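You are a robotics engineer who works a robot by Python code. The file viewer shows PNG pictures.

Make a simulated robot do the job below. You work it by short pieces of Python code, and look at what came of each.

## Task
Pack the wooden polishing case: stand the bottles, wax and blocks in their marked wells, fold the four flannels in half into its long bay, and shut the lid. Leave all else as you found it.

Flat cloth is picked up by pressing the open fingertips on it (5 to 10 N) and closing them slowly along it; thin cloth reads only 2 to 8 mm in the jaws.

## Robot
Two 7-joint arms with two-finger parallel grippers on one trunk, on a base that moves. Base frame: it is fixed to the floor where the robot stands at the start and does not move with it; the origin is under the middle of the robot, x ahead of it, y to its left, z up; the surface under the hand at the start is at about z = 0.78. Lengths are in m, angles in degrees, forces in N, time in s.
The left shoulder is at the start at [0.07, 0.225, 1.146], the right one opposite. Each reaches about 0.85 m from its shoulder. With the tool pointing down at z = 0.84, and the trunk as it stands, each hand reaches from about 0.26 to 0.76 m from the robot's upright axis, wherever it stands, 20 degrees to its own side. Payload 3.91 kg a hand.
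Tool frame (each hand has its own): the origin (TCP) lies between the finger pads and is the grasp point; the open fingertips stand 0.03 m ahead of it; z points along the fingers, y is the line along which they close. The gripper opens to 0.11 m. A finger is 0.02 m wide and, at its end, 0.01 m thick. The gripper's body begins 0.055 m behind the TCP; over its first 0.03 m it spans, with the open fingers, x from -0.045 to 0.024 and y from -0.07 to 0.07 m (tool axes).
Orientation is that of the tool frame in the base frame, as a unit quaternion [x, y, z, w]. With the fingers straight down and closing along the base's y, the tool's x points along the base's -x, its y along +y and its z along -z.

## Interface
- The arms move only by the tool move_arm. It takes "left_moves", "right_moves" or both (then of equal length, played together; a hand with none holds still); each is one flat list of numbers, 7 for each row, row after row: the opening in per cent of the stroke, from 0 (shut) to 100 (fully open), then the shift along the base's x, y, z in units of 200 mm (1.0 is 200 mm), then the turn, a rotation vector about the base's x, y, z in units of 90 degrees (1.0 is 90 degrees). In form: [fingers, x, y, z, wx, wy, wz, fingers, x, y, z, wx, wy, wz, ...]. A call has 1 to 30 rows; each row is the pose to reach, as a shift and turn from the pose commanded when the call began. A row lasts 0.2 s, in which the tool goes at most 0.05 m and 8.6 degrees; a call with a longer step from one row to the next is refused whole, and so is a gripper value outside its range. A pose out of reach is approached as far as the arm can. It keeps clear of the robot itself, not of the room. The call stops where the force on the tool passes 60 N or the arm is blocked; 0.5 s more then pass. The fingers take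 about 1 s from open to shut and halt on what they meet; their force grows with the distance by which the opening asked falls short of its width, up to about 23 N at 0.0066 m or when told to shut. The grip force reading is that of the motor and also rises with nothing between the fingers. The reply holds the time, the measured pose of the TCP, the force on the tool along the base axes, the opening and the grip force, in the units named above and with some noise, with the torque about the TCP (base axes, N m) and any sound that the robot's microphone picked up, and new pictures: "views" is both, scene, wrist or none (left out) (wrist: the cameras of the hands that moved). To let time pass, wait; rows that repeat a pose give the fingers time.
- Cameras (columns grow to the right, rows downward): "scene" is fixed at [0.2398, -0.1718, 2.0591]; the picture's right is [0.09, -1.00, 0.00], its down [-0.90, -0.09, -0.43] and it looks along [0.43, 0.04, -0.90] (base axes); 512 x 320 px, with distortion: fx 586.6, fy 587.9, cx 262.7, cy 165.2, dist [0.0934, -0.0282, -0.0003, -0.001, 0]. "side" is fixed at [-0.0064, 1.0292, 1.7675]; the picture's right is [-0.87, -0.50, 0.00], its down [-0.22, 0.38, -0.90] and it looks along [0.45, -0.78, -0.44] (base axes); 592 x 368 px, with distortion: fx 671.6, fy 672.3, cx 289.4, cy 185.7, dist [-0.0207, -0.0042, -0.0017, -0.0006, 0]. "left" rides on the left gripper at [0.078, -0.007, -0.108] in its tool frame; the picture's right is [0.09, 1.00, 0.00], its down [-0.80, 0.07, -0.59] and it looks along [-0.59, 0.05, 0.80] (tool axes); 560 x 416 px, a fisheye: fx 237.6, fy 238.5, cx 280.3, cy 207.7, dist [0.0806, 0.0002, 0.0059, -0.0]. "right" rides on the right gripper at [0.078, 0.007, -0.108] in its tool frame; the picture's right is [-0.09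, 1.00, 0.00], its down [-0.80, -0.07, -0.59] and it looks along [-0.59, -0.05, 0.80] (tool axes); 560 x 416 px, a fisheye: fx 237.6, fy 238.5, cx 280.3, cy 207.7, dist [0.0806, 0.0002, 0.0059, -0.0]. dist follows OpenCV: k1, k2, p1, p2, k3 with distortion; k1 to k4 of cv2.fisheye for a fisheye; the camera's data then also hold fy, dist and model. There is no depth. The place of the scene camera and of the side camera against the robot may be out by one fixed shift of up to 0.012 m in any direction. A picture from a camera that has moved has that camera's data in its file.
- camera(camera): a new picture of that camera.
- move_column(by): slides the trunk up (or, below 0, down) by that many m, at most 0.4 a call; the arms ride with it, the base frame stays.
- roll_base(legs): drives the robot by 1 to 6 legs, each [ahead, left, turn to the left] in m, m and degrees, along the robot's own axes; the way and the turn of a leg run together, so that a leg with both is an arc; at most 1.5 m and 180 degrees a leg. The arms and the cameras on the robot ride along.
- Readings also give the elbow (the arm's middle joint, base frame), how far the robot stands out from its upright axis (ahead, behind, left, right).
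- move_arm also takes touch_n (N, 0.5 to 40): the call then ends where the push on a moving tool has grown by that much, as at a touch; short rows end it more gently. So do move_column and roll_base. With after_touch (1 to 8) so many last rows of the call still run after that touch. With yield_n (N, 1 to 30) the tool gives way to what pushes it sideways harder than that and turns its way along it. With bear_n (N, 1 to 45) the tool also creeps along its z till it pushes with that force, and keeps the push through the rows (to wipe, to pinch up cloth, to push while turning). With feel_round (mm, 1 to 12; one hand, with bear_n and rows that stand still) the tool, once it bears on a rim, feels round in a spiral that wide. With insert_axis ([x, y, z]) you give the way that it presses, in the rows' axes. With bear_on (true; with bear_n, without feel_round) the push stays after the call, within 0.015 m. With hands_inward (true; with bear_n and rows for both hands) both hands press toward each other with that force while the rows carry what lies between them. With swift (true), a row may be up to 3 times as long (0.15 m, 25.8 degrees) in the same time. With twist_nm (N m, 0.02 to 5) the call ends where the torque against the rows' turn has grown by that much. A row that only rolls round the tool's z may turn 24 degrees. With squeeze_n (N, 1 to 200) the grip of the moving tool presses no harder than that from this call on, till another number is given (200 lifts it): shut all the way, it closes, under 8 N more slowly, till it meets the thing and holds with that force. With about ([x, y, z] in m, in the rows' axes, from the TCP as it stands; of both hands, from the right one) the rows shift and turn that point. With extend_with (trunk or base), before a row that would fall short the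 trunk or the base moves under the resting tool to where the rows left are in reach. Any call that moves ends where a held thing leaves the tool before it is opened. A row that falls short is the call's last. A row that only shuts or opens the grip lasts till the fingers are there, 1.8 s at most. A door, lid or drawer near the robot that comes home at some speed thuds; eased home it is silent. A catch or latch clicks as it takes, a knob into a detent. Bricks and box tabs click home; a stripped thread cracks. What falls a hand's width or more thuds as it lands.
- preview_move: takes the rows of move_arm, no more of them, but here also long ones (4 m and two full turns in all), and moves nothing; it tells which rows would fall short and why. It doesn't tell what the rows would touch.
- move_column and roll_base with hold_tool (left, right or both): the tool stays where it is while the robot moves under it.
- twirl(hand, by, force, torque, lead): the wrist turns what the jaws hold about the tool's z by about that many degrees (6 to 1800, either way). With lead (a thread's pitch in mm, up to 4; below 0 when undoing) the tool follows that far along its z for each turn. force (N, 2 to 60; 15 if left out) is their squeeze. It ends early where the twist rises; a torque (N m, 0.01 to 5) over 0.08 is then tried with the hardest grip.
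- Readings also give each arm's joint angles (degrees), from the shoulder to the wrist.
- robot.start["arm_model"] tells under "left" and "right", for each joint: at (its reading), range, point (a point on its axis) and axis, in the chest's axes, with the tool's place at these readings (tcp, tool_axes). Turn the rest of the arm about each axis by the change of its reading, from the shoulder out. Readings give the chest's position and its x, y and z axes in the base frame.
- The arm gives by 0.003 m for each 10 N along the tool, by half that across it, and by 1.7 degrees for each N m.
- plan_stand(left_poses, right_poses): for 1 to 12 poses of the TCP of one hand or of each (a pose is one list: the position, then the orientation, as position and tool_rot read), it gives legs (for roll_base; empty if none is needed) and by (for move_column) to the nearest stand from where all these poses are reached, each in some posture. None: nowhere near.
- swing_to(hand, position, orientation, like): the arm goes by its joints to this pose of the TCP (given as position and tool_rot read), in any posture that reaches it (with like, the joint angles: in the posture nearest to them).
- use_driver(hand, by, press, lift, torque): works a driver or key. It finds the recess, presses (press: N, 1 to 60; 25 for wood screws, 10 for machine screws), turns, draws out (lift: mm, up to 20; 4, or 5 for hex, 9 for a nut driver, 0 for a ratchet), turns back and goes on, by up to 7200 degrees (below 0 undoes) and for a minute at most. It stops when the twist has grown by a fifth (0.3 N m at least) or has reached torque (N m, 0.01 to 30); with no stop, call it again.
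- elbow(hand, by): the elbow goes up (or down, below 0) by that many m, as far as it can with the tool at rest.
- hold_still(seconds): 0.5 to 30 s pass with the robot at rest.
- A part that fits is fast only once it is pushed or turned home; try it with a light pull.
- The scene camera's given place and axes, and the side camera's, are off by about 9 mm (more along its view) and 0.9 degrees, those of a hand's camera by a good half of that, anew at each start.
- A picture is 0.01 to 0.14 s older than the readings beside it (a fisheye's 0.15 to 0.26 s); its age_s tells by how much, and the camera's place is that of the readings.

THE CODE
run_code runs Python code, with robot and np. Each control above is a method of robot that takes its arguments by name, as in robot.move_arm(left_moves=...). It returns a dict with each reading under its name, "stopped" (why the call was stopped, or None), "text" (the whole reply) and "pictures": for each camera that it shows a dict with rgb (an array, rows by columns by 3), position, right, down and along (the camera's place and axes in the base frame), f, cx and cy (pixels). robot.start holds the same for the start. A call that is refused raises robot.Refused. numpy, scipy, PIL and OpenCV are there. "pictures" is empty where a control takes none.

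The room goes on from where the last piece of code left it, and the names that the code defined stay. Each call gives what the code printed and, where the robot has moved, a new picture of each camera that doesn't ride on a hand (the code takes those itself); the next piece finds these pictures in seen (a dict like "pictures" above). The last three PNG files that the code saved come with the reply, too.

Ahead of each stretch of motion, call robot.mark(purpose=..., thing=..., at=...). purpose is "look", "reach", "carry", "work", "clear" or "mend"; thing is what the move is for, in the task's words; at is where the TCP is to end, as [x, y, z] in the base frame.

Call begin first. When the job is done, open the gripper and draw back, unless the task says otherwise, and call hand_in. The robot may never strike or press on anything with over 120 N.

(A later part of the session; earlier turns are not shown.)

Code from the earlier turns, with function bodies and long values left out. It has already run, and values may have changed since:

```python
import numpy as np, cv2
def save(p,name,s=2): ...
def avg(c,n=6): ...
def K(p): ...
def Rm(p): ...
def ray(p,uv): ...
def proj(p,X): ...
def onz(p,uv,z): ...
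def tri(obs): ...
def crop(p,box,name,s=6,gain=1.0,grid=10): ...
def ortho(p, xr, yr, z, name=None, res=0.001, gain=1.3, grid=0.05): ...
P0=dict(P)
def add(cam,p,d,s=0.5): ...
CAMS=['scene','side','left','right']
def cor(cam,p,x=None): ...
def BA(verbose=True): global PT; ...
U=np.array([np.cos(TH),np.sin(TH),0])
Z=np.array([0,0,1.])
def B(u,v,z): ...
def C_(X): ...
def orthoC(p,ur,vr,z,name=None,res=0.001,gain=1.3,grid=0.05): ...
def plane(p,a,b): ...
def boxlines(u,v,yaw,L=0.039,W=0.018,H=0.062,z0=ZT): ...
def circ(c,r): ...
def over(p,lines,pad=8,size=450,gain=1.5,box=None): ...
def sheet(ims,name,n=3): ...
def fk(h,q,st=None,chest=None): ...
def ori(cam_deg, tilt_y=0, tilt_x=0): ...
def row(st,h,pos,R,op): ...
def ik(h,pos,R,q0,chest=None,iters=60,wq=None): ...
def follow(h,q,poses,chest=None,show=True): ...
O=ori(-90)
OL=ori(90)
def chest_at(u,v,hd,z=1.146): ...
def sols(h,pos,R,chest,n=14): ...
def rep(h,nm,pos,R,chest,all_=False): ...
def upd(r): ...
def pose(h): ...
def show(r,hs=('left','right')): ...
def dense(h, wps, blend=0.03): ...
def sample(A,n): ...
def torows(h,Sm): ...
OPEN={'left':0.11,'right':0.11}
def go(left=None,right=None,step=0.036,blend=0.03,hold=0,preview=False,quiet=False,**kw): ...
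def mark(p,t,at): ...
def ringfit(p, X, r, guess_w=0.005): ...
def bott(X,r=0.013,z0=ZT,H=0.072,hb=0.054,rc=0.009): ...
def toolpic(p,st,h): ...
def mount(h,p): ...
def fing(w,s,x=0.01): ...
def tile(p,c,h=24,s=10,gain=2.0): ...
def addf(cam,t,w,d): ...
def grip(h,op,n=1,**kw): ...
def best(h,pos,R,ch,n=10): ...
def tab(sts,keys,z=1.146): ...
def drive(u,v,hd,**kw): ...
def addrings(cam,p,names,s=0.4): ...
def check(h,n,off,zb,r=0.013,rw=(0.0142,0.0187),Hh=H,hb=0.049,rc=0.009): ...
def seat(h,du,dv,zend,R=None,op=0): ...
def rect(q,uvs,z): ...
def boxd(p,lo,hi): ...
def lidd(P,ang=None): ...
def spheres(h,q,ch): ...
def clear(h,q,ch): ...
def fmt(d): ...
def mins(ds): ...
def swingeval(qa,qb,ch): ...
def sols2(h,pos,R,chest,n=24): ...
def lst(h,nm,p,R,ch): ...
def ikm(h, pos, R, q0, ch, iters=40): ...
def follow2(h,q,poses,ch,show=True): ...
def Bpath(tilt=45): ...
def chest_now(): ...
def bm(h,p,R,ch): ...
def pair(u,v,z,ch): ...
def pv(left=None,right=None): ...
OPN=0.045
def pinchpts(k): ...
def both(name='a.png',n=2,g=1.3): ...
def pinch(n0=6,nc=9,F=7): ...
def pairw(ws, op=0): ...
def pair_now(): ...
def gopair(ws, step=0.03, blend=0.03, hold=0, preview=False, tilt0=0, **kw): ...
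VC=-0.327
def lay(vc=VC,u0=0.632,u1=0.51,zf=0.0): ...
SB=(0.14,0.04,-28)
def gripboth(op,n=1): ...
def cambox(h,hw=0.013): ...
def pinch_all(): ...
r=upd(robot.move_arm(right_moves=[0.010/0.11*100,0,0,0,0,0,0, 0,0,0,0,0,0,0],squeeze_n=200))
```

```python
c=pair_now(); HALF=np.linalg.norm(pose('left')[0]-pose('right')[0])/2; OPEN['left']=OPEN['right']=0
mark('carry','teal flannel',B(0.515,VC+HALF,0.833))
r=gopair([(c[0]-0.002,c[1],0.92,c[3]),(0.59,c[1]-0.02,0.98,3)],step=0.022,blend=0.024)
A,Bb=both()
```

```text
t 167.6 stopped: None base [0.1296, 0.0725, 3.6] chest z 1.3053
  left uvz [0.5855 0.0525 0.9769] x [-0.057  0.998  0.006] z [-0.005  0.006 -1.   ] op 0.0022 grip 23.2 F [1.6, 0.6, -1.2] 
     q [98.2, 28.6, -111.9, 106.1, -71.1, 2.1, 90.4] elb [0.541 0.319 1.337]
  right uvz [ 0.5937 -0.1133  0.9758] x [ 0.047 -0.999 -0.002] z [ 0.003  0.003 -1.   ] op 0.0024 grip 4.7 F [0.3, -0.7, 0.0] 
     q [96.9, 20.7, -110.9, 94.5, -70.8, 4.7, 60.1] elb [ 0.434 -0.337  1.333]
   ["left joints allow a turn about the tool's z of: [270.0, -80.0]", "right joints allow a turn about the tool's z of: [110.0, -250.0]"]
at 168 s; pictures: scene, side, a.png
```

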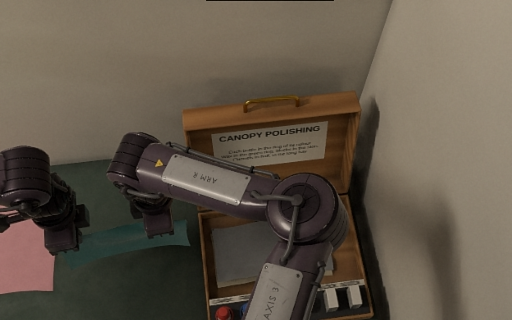

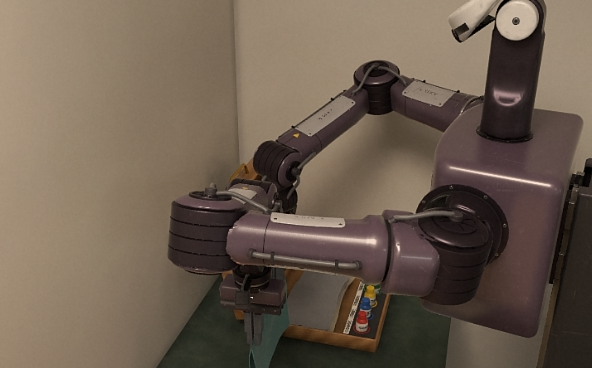

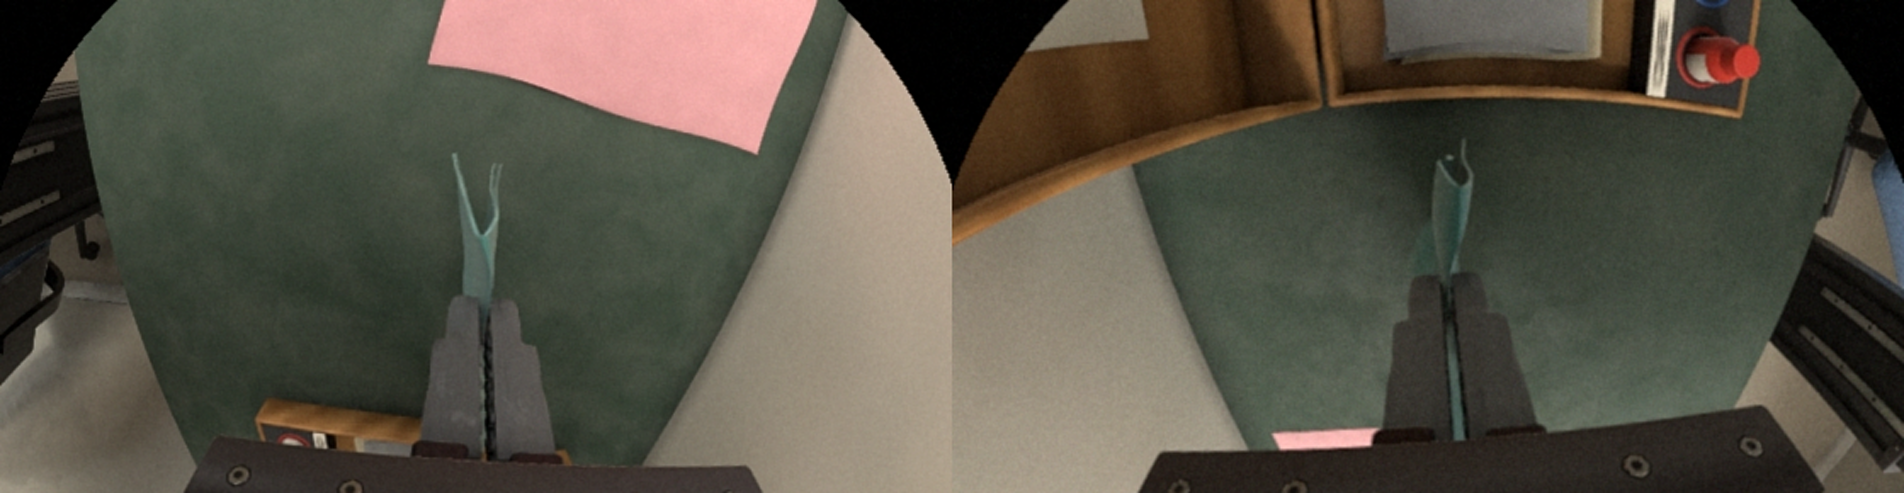

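```python
r=drive(*SB); print(pair_now())
r=gopair([(0.60,VC+0.04,0.975,0),(0.633,VC,0.95,0)],step=0.026,blend=0.024)
A,Bb=both(); sd=avg('side',4); crop(sd,(245,235,390,355),'c.png',6,1.4,5)
```

```text
leg [-0.004  0.   ] -17.4
t 170.8 stopped: None base [0.128, 0.0683, -13.7] chest z 1.3053
  left uvz [ 0.5673 -0.0783  0.977 ] x [0.239 0.971 0.006] z [-0.004  0.007 -1.   ] op 0.0022 grip 23.1 F [-0.1, -0.6, -1.5] 
     q [98.2, 28.6, -111.9, 106.1, -71.1, 2.1, 90.4] elb [0.605 0.19  1.337]
  right uvz [ 0.5262 -0.2389  0.9763] x [-0.247 -0.969  0.003] z [ 0.005 -0.004 -1.   ] op 0.0024 grip 4.6 F [-0.6, 1.0, -0.3] 
     q [97.0, 20.5, -110.9, 94.6, -71.0, 4.5, 60.3] elb [ 0.308 -0.406  1.334]
base uv [0.141 0.035 0.   ]
[  0.54671314  -0.15861266   0.97665    -14.35746721]
t 173.9 stopped: None base [0.1279, 0.0683, -13.7] chest z 1.3053
  left uvz [ 0.6336 -0.2439  0.9491] x [ 0.004  1.    -0.003] z [-0.    -0.003 -1.   ] op 0.0022 grip 22.9 F [-1.2, -2.1, 0.7] 
     q [91.8, -5.4, -117.1, 52.2, -68.5, 17.5, 88.2] elb [0.547 0.024 1.306]
  right uvz [ 0.6341 -0.4103  0.9496] x [ 0.001 -1.     0.001] z [ 0.006 -0.001 -1.   ] op 0.0024 grip 4.9 F [-1.3, 1.3, 0.0] 
     q [91.6, 7.2, -125.6, 40.5, -65.9, 27.0, 11.0] elb [ 0.351 -0.354  1.302]
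   ["left joints allow a turn about the tool's z of: [280.0, -100.0]", "right joints allow a turn about the tool's z of: [190.0, -200.0]"]
at 174 s; pictures: scene, side, a.png, c.png
```

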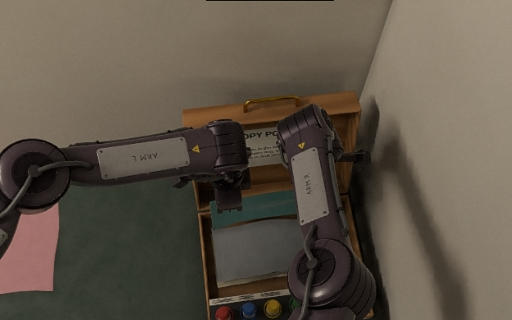

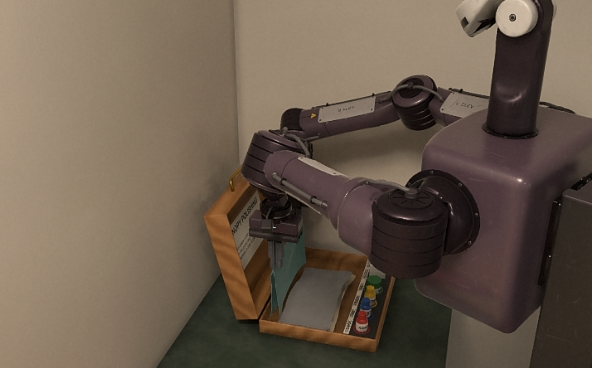

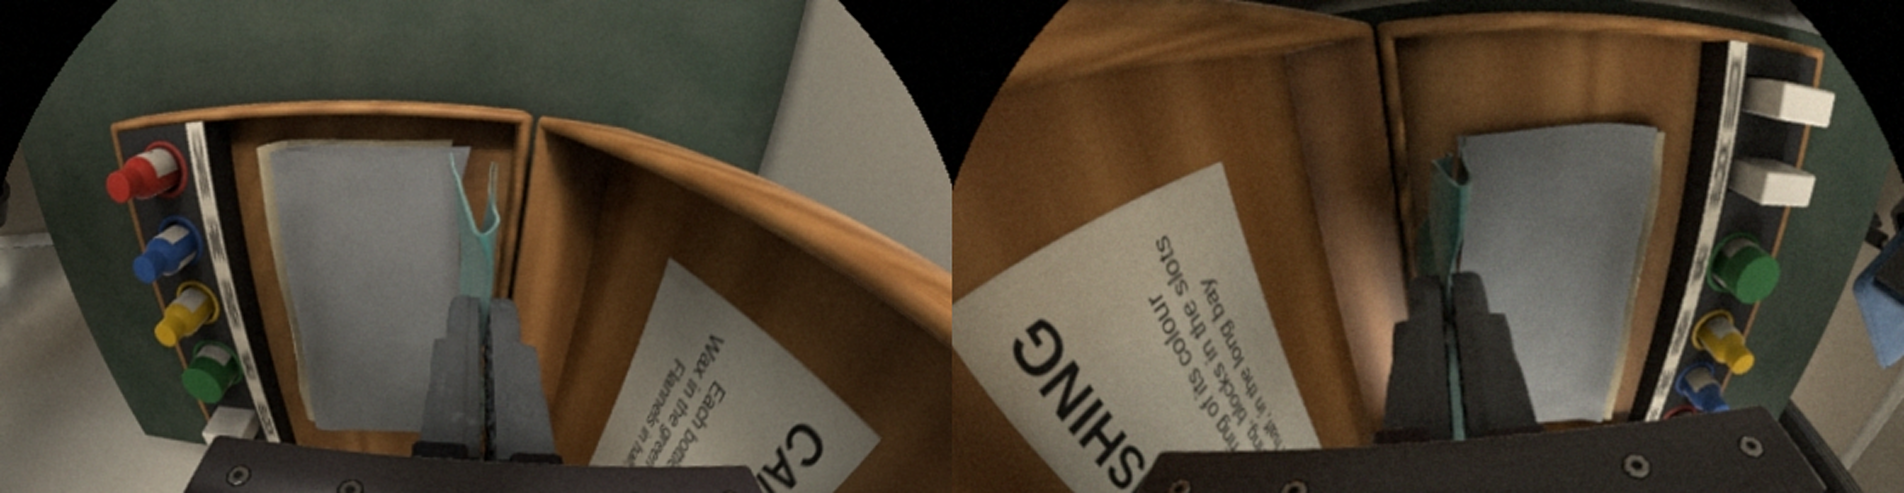

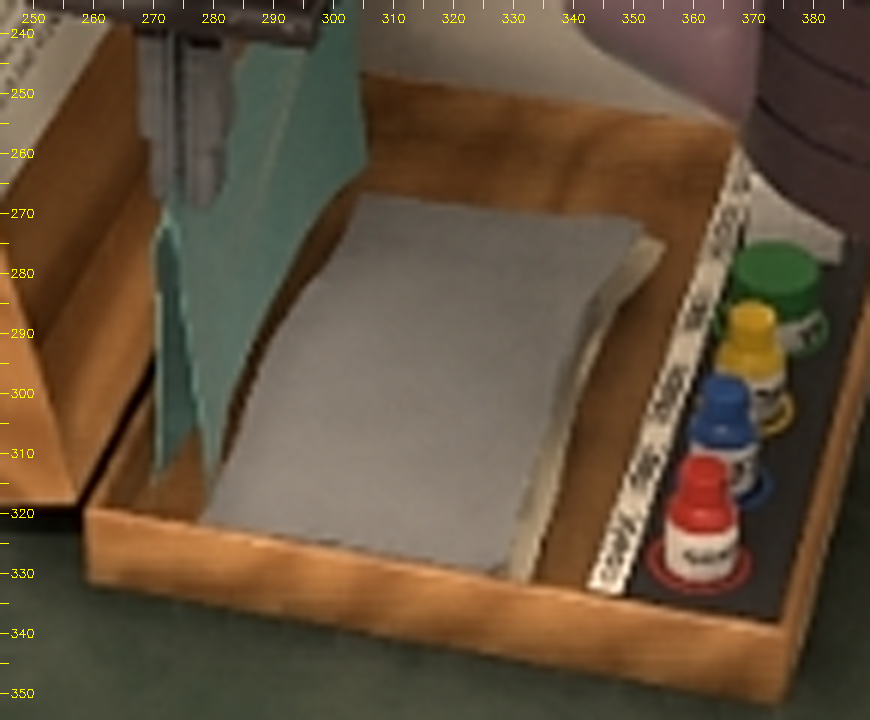

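```python
r=gopair([(0.632,VC,0.935,0),(0.599,VC,0.917,0),(0.514,VC,0.8335,0)],step=0.012,blend=0.008)
A,Bb=both('b.png')
mark('clear','teal flannel',B(0.514,VC+HALF,0.92))
r=gripboth(0.028); print(r['left_opening'],r['right_opening'])
A,Bb=both()
```

```text
t 178.3 stopped: None base [0.128, 0.0683, -13.7] chest z 1.3049
  left uvz [ 0.5128 -0.2443  0.8338] x [-0.004  1.     0.007] z [ 0.002  0.007 -1.   ] op 0.0022 grip 23.3 F [1.0, -2.7, -1.1] 
     q [78.4, -10.1, -118.8, 59.2, -61.5, 2.9, 101.1] elb [0.524 0.009 1.237]
  right uvz [ 0.5125 -0.4098  0.834 ] x [ 0.001 -1.    -0.002] z [-0.004  0.002 -1.   ] op 0.0025 grip 4.1 F [-0.4, -0.6, -0.6] 
     q [84.4, 27.9, -124.1, 70.2, -53.6, 6.9, 18.3] elb [ 0.277 -0.432  1.267]
   ["left joints allow a turn about the tool's z of: [290.0, -120.0]", "right joints allow a turn about the tool's z of: [180.0, -200.0]"]
0.0283 0.0286
at 179 s; pictures: scene, side, b.png, a.png
```

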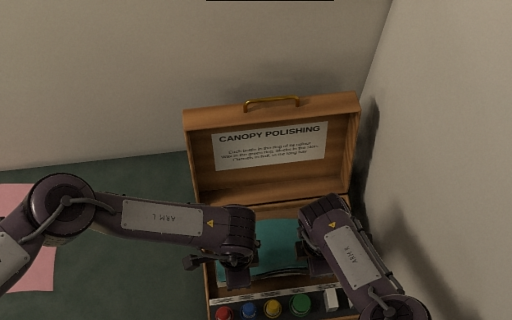

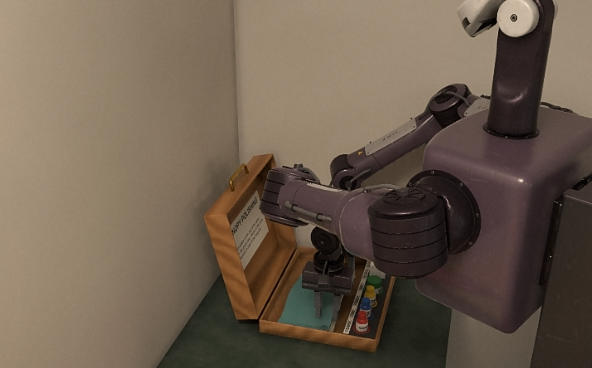

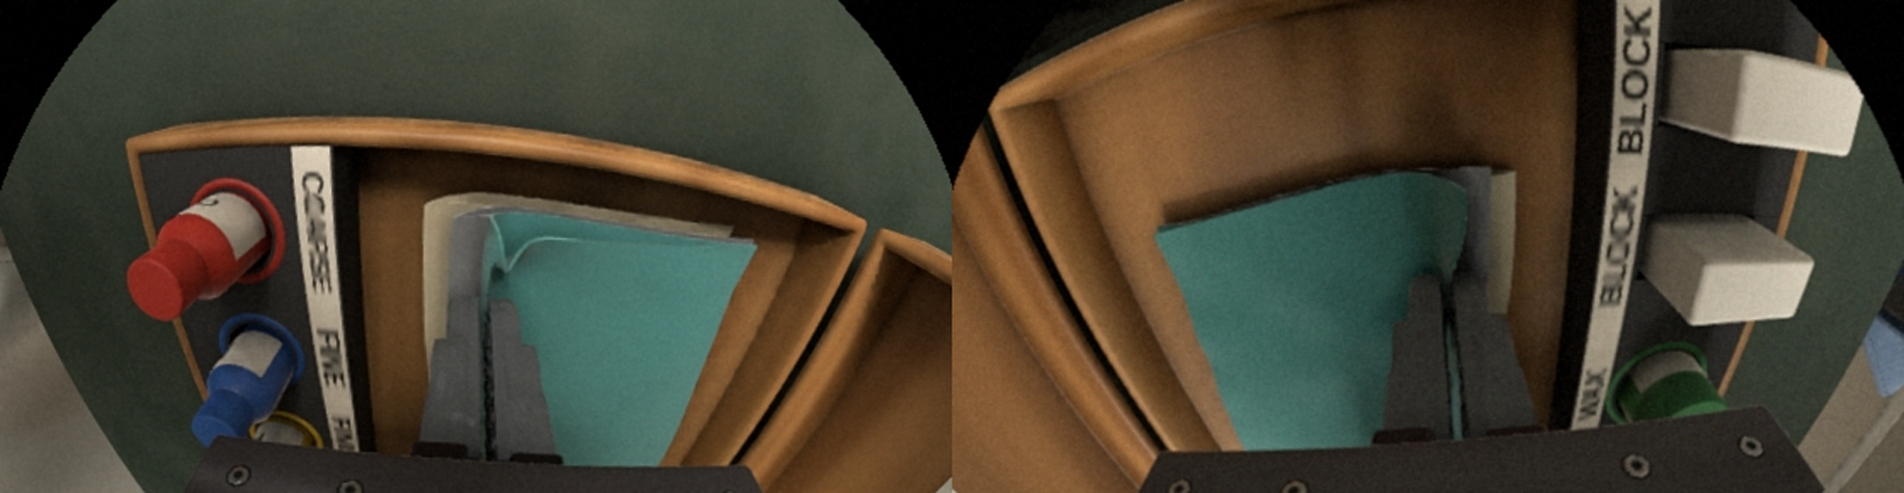

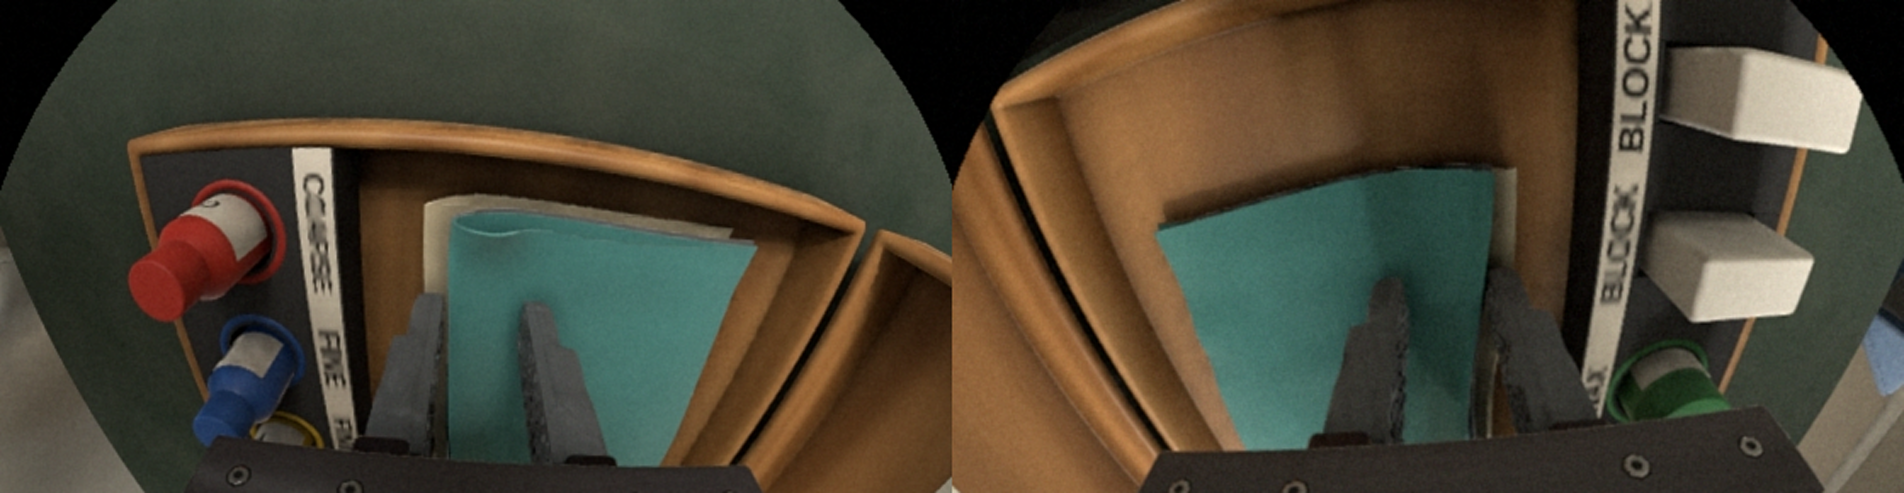

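```python
c=pair_now()
r=gopair([(c[0],c[1],0.90,0,0,0.028),(0.51,-0.23,0.93,-18,0,OPN)],step=0.03,blend=0.02)
a,b=pinchpts('pink'); mark('reach','pink flannel',a)
r=drive(0.125,0.10,14); print(pair_now())
sc=avg('scene',5); orthoC(cor('scene',sc),(0.40,0.70),(-0.55,-0.13),0.80,'b.png',0.0005,1.5,0.05)
r=go(left=[(a+Z*0.07-U*0.02,OL,OPN),(a+Z*0.03,OL,OPN),(a,OL,OPN)],right=[(b+Z*0.07-U*0.02,O,OPN),(b+Z*0.03,O,OPN),(b,O,OPN)],step=0.03,blend=0.02)
A,Bb=both()
```

```text
t 182.1 stopped: None base [0.128, 0.0683, -13.7] chest z 1.3061
  left uvz [ 0.5357 -0.1519  0.9304] x [ 0.308  0.951 -0.006] z [-0.002 -0.005 -1.   ] op 0.0449 grip 0.1 F [-0.9, -1.3, 0.1] 
     q [93.6, 12.4, -115.4, 93.7, -64.8, 1.7, 90.8] elb [0.59  0.106 1.316]
  right uvz [ 0.484  -0.309   0.9305] x [-0.311 -0.95   0.003] z [ 0.002 -0.004 -1.   ] op 0.0456 grip 0.1 F [0.4, 0.4, -0.6] 
     q [92.6, 32.9, -114.4, 97.9, -66.9, -1.4, 54.7] elb [ 0.258 -0.448  1.31 ]
   ["left joints allow a turn about the tool's z of: [280.0, -90.0]", "right joints allow a turn about the tool's z of: [120.0, -240.0]"]
leg [-0.024  0.064] 41.8
t 184.7 stopped: None base [0.0927, 0.1272, 28.6] chest z 1.3061
  left uvz [0.5447 0.2269 0.9304] x [-0.411  0.912 -0.004] z [ 0.002 -0.004 -1.   ] op 0.0449 grip 0.1 F [0.3, 0.2, -0.5] 
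     q [93.6, 12.3, -115.4, 93.6, -64.8, 1.8, 90.8] elb [0.411 0.455 1.316]
  right uvz [0.611  0.0763 0.9299] x [ 0.405 -0.914  0.003] z [ 0.004 -0.001 -1.   ] op 0.0456 grip 0.0 F [-0.6, 0.1, -0.1] 
     q [92.5, 32.8, -114.4, 97.8, -66.9, -1.4, 54.7] elb [ 0.537 -0.178  1.31 ]
base uv [0.121 0.101 0.   ]
[ 0.57784007  0.15158985  0.93015    23.74330072]
t 187.3 stopped: None base [0.0926, 0.1273, 28.6] chest z 1.3058
  left uvz [0.6676 0.3499 0.8173] x [-0.001  1.    -0.006] z [ 0.002 -0.006 -1.   ] op 0.0449 grip 0.1 F [0.0, 0.4, 0.2] 
     q [78.2, 2.5, -126.9, 42.0, -54.2, 17.7, 34.9] elb [0.418 0.406 1.233]
  right uvz [0.6628 0.1778 0.8169] x [ 0.002 -1.    -0.003] z [ 0.     0.003 -1.   ] op 0.0456 grip 0.0 F [-1.3, 0.2, 1.0] 
     q [75.2, 5.9, -113.7, 53.5, -60.9, 2.2, 65.5] elb [ 0.528 -0.039  1.222]
   ["left joints allow a turn about the tool's z of: [220.0, -290.0]", "right joints allow a turn about the tool's z of: [230.0, -260.0]"]
at 187 s; pictures: scene, side, b.png, a.png
```

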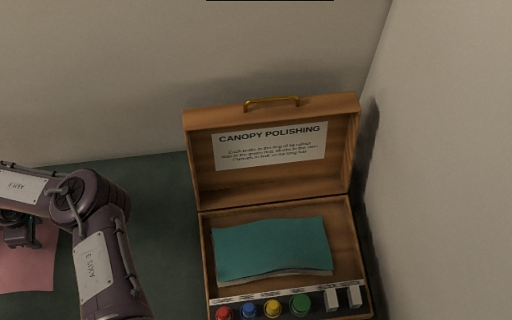

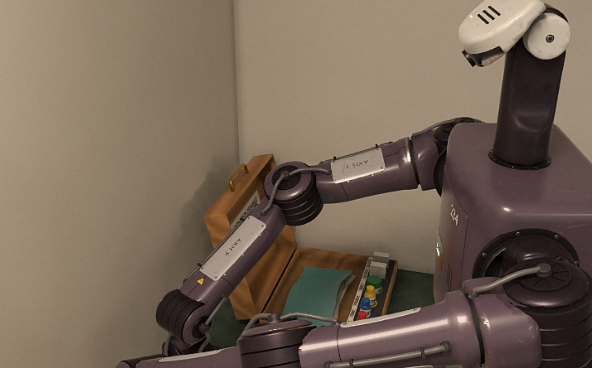

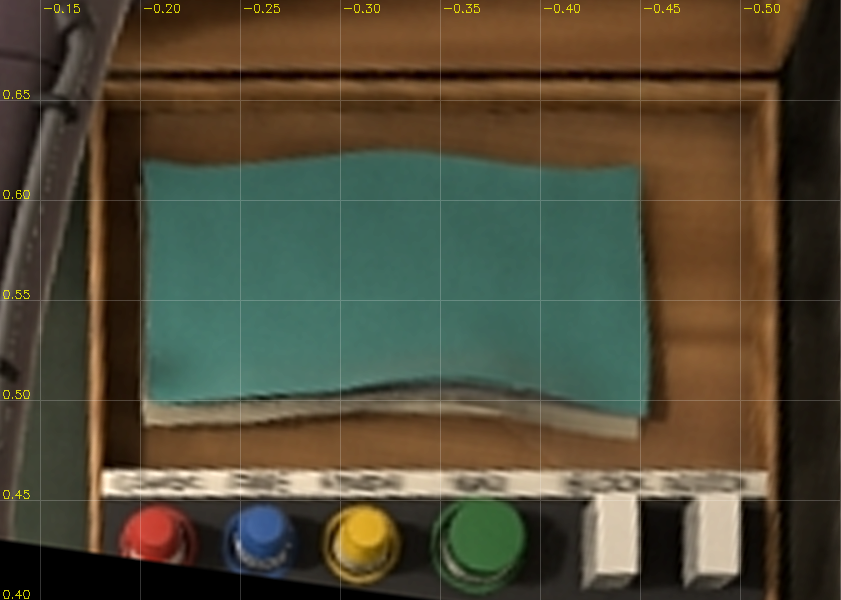

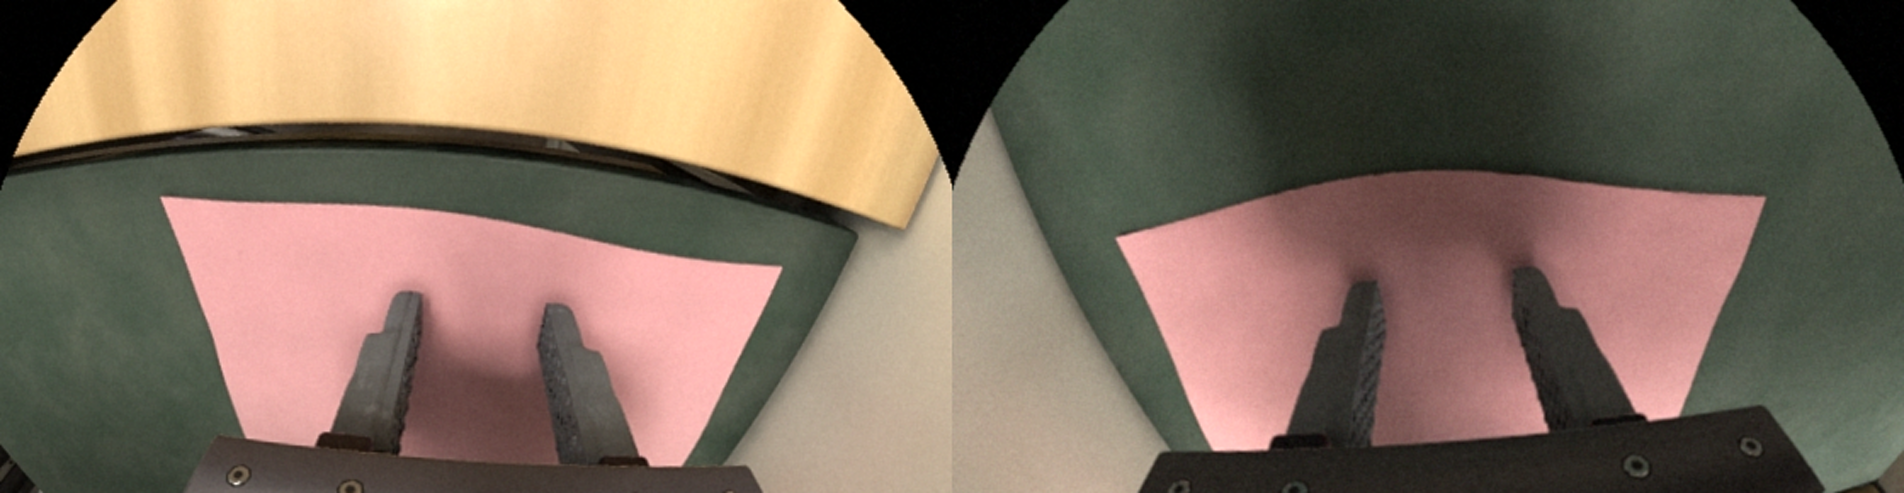

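```python
mark('work','pink flannel',a-Z*0.006)
ok=pinch_all()
A,Bb=both()
```

```text
t 192.4 stopped: stopped in row 11 (left hand): the held thing left the tool; the commanded pose is now the measured one base [0.0926, 0.1273, 28.6] chest z 1.3056
  left uvz [0.6688 0.3491 0.812 ] x [ 0.     1.    -0.002] z [ 0.001 -0.002 -1.   ] op 0.006 grip 0.0 F [-0.4, 0.0, 1.0] 
     q [77.1, 1.3, -127.4, 39.6, -54.1, 18.3, 34.3] elb [0.417 0.4   1.227]
  right uvz [0.6634 0.1781 0.8119] x [-0.    -1.    -0.002] z [-0.004  0.002 -1.   ] op 0.0043 grip 0.8 F [-0.3, 0.1, 1.1] 
     q [74.4, 5.1, -113.7, 51.6, -60.7, 2.6, 64.9] elb [ 0.526 -0.036  1.217]
   ["left joints allow a turn about the tool's z of: [220.0, -290.0]", "right joints allow a turn about the tool's z of: [230.0, -260.0]", 'stopped in row 11 (left hand): the held thing left the tool; the commanded pose is now the measured one']
[(0.0022, 22.9), (0.0022, 22.8)]
at 193 s; pictures: scene, side, a.png
```

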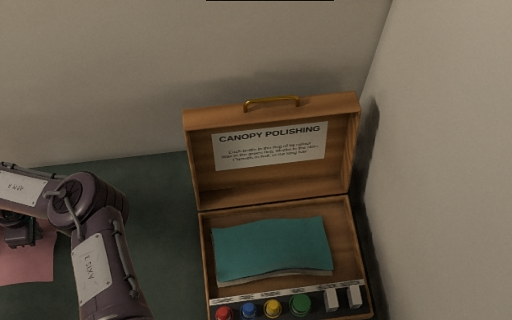

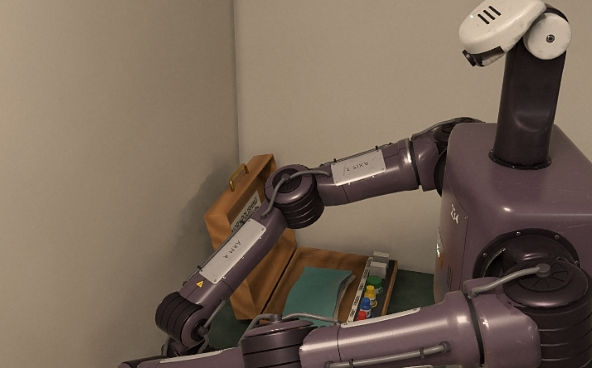

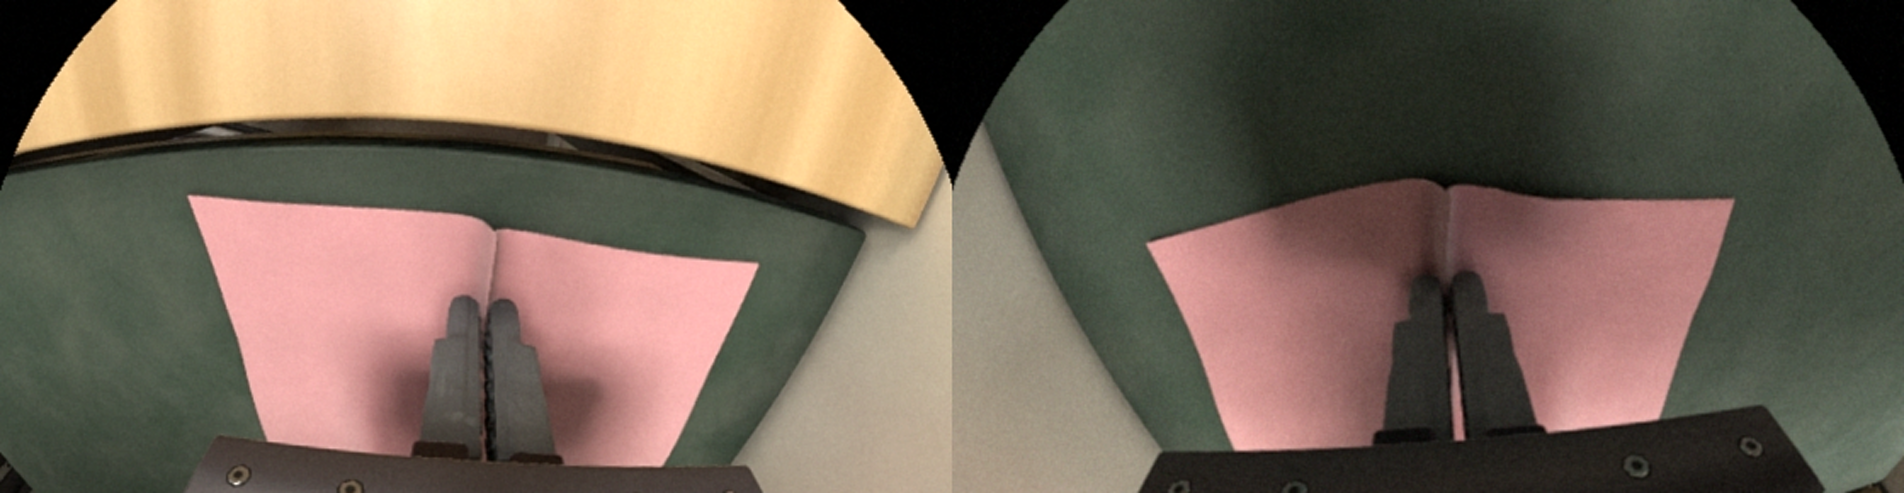

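```python
c=pair_now(); HALF=np.linalg.norm(pose('left')[0]-pose('right')[0])/2; OPEN['left']=OPEN['right']=0
mark('carry','pink flannel',B(0.512,VC+HALF,0.84))
r=gopair([(c[0]-0.002,c[1],0.92,c[3]),(0.59,0.20,0.985,20)],step=0.024,blend=0.024)
if r and not r['stopped']:
    r=drive(*SB); print(pair_now())
    r=gopair([(0.60,VC+0.04,0.98,0),(0.634,VC,0.954,0)],step=0.024,blend=0.024)
A,Bb=both(); sd=avg('side',4); crop(sd,(245,235,390,355),'c.png',6,1.4,5)
```

```text
t 196.0 stopped: None base [0.0926, 0.1273, 28.6] chest z 1.3055
  left uvz [0.5603 0.2805 0.9849] x [-0.339  0.941  0.001] z [ 0.001  0.001 -1.   ] op 0.0022 grip 22.8 F [1.3, -0.1, -2.4] 
     q [99.4, 20.7, -112.2, 96.2, -70.3, 6.4, 80.5] elb [0.388 0.493 1.345]
  right uvz [0.6195 0.1194 0.9844] x [ 0.34  -0.94  -0.004] z [ 0.001  0.004 -1.   ] op 0.0022 grip 22.4 F [-0.7, 1.4, -2.3] 
     q [99.9, 26.4, -113.6, 95.7, -69.7, 6.7, 63.2] elb [ 0.541 -0.145  1.345]
   ["left joints allow a turn about the tool's z of: [270.0, -90.0]", "right joints allow a turn about the tool's z of: [110.0, -250.0]"]
leg [ 0.027 -0.059] -42.4
t 198.6 stopped: None base [0.13, 0.0757, -12.4] chest z 1.3055
  left uvz [ 0.59   -0.1078  0.9849] x [0.359 0.933 0.001] z [ 0.002  0.001 -1.   ] op 0.0022 grip 22.8 F [1.0, -1.9, -0.7] 
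     q [99.3, 20.7, -112.2, 96.3, -70.3, 6.3, 80.5] elb [0.599 0.164 1.345]
  right uvz [ 0.5295 -0.268   0.985 ] x [-0.358 -0.934 -0.004] z [ 0.003  0.004 -1.   ] op 0.0022 grip 23.3 F [-0.5, -0.8, 0.0] 
     q [99.9, 26.2, -113.5, 95.7, -69.8, 6.7, 63.2] elb [ 0.297 -0.416  1.345]
base uv [0.145 0.042 0.   ]
[  0.55975196  -0.1878884    0.98495    -20.72299499]
t 201.6 stopped: None base [0.13, 0.0756, -12.4] chest z 1.3059
  left uvz [ 0.6344 -0.2428  0.9538] x [ 0.003  1.    -0.003] z [-0.    -0.003 -1.   ] op 0.0022 grip 23.0 F [1.8, -0.1, -1.0] 
     q [91.7, -8.6, -117.5, 49.0, -69.1, 18.9, 87.3] elb [0.54  0.025 1.306]
  right uvz [ 0.6335 -0.4125  0.9539] x [-0.    -1.     0.002] z [ 0.004 -0.002 -1.   ] op 0.0022 grip 23.3 F [0.7, -0.6, -1.2] 
     q [93.6, 10.9, -127.3, 45.3, -64.3, 27.2, 13.1] elb [ 0.352 -0.36   1.313]
   ["left joints allow a turn about the tool's z of: [280.0, -100.0]", "right joints allow a turn about the tool's z of: [180.0, -200.0]"]
at 202 s; pictures: scene, side, a.png, c.png
```

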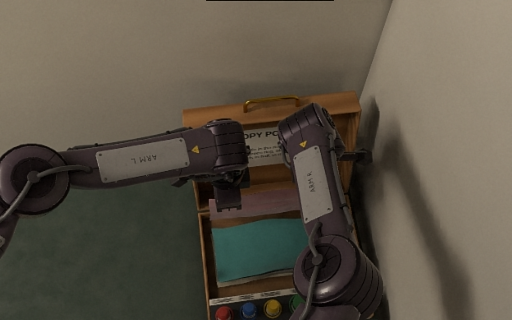

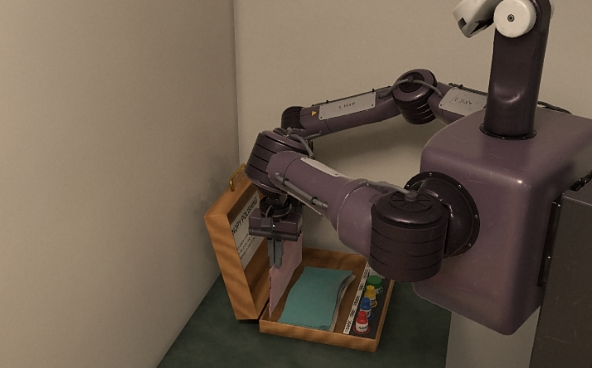

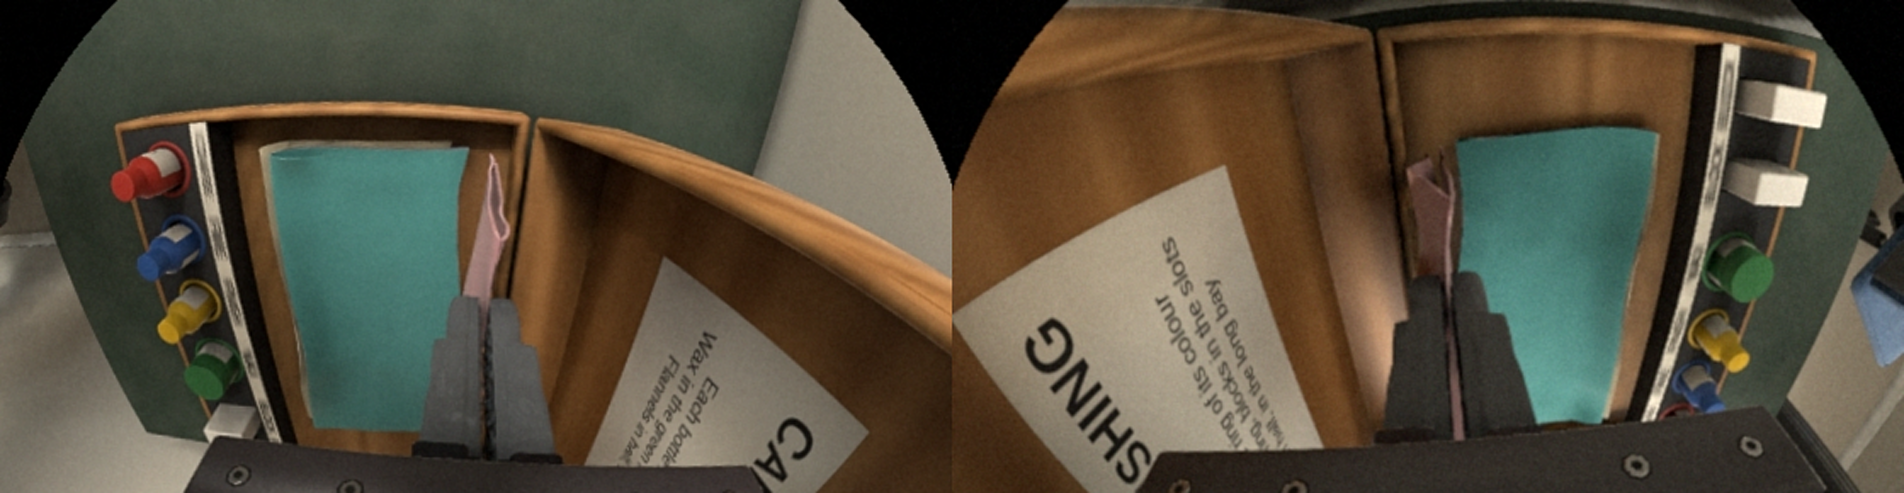

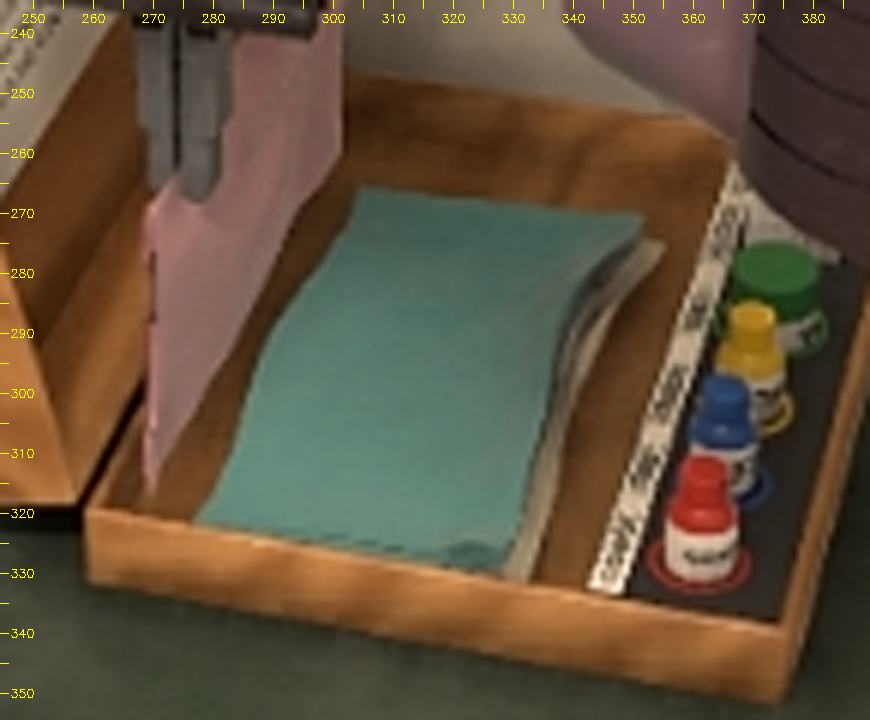

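```python
r=gopair([(0.629,VC,0.941,0),(0.596,VC,0.922,0),(0.510,VC,0.838,0)],step=0.012,blend=0.008)
A,Bb=both('b.png')
mark('clear','pink flannel',B(0.510,VC+HALF,0.92))
r=gripboth(0.028); print(r['left_opening'],r['right_opening'])
A,Bb=both()
```

```text
t 205.9 stopped: None base [0.13, 0.0756, -12.4] chest z 1.3069
  left uvz [ 0.5094 -0.2415  0.8376] x [0.003 1.    0.007] z [ 0.002  0.007 -1.   ] op 0.0022 grip 23.4 F [-0.4, -0.7, 1.0] 
     q [78.3, -12.5, -119.0, 57.9, -61.9, 3.4, 100.7] elb [0.52  0.013 1.239]
  right uvz [ 0.5105 -0.4123  0.8377] x [-0.    -1.    -0.001] z [-0.006  0.001 -1.   ] op 0.0022 grip 23.4 F [-0.2, 0.7, -0.6] 
     q [85.3, 31.0, -125.1, 72.3, -53.0, 6.7, 18.3] elb [ 0.277 -0.434  1.274]
   ["left joints allow a turn about the tool's z of: [90.0, -110.0]", "right joints allow a turn about the tool's z of: [170.0, -200.0]"]
0.0283 0.0283
at 207 s; pictures: scene, side, b.png, a.png
```

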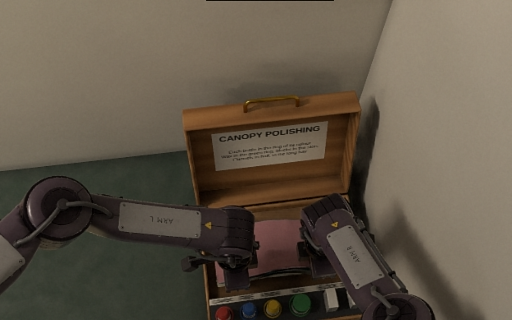

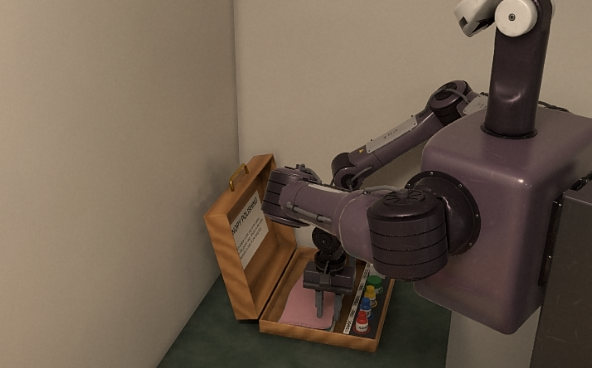

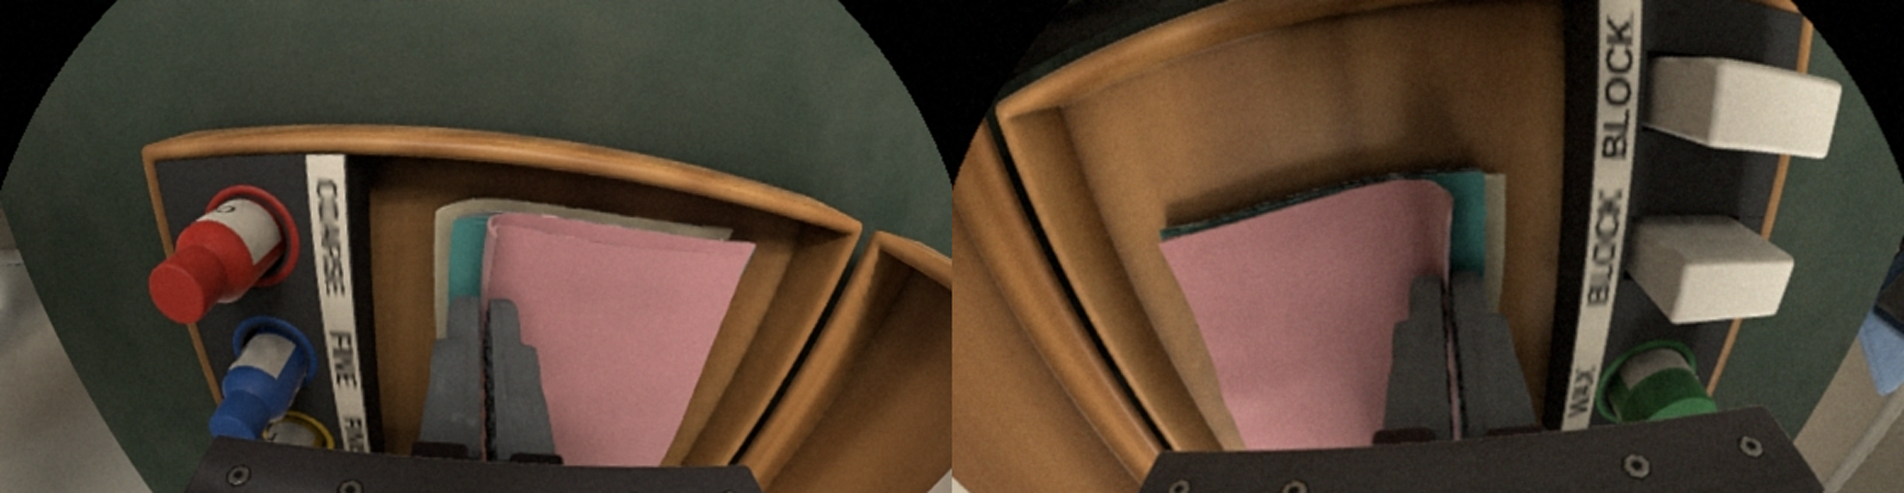

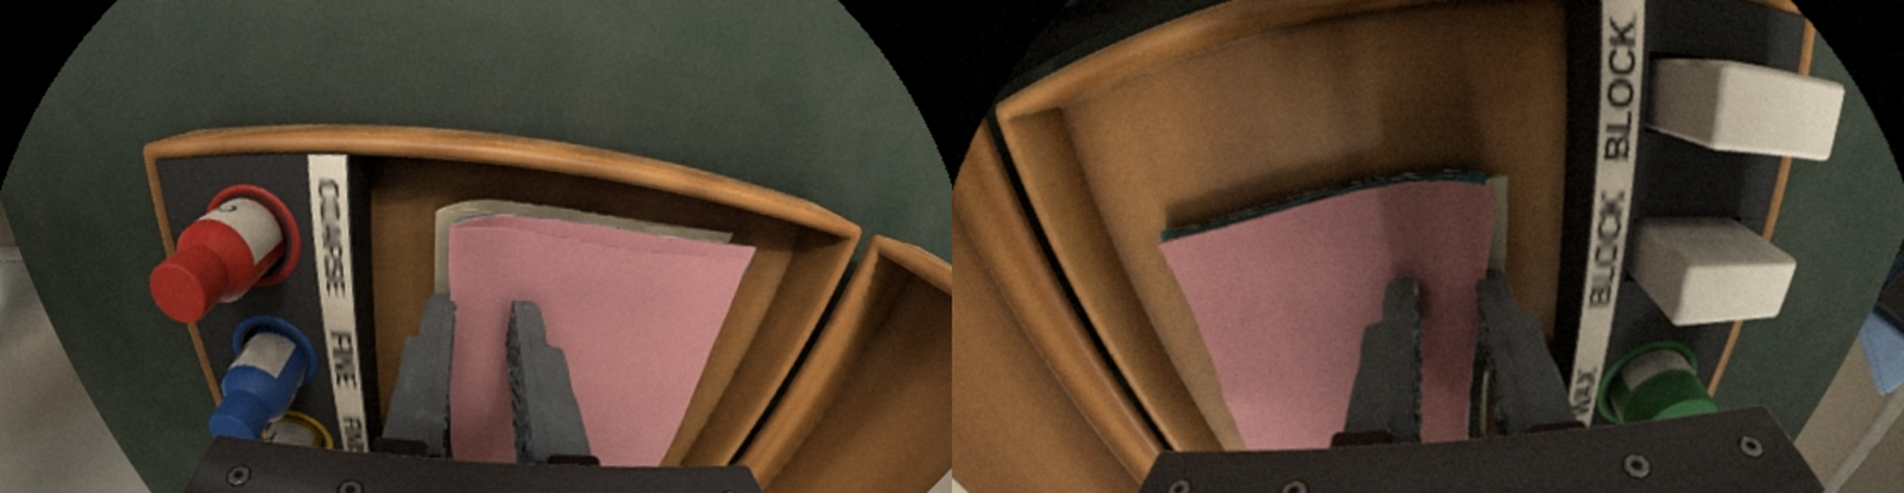

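```python
Q={c:cor(c,P0[c]) for c in CAMS}
sheet([tile(P0['scene'],(246,105),14,16,1.5),tile(P0['scene'],(296,100),14,16,1.5),tile(P0['side'],(238,177),14,16,1.3)],'a.png')
HINGE=np.array([0.6555,0.8165]); LIDA=np.radians(104.3)
def lidco(X,a=None):
    a=LIDA if a is None else a; d=C_(X)[[0,2]]-HINGE; return np.array([d@[-np.cos(a),np.sin(a)],C_(X)[1],d@[np.sin(a),np.cos(a)]])
def lidpt(e,v,n,a): return B(HINGE[0]-e*np.cos(a)+n*np.sin(a),v,HINGE[1]+e*np.sin(a)+n*np.cos(a))
for nm,sc_,sd_ in[('footL',(245,111.3),(232.6,189.8)),('footR',(297,105.3),(247,172.3)),('barL',(247.5,100.6),(230.3,179.5)),('barR',(294.5,95.8),(242.5,164.3))]:
    X,e=tri([(Q['scene'],sc_),(Q['side'],sd_)]); print(nm,C_(X).round(4),lidco(X).round(4),e)
for n in('lRL','lBL','lRR','lBR'): print(n,lidco(PT[n]).round(4))
```

```text
footL [ 0.7494 -0.2959  1.0735] [ 0.2722 -0.2959  0.0275] [[-0.0, -0.3], [0.3, 0.2]]
footR [ 0.7497 -0.3966  1.0728] [ 0.2716 -0.3966  0.028 ] [[0.0, -0.1], [0.1, 0.1]]
barL [ 0.7572 -0.302   1.0963] [ 0.2962 -0.302   0.0294] [[0.1, 0.3], [-0.2, -0.1]]
barR [ 0.7583 -0.3915  1.0949] [ 0.2952 -0.3915  0.0309] [[-0.0, -0.2], [0.2, 0.1]]
lRL [ 0.2687 -0.1774 -0.    ]
lBL [ 0.2701 -0.1771  0.0525]
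lRR [ 2.693e-01 -5.149e-01 -5.000e-04]
lBR [ 0.2694 -0.5148  0.0517]
at 207 s; pictures: _t.png, a.png
```

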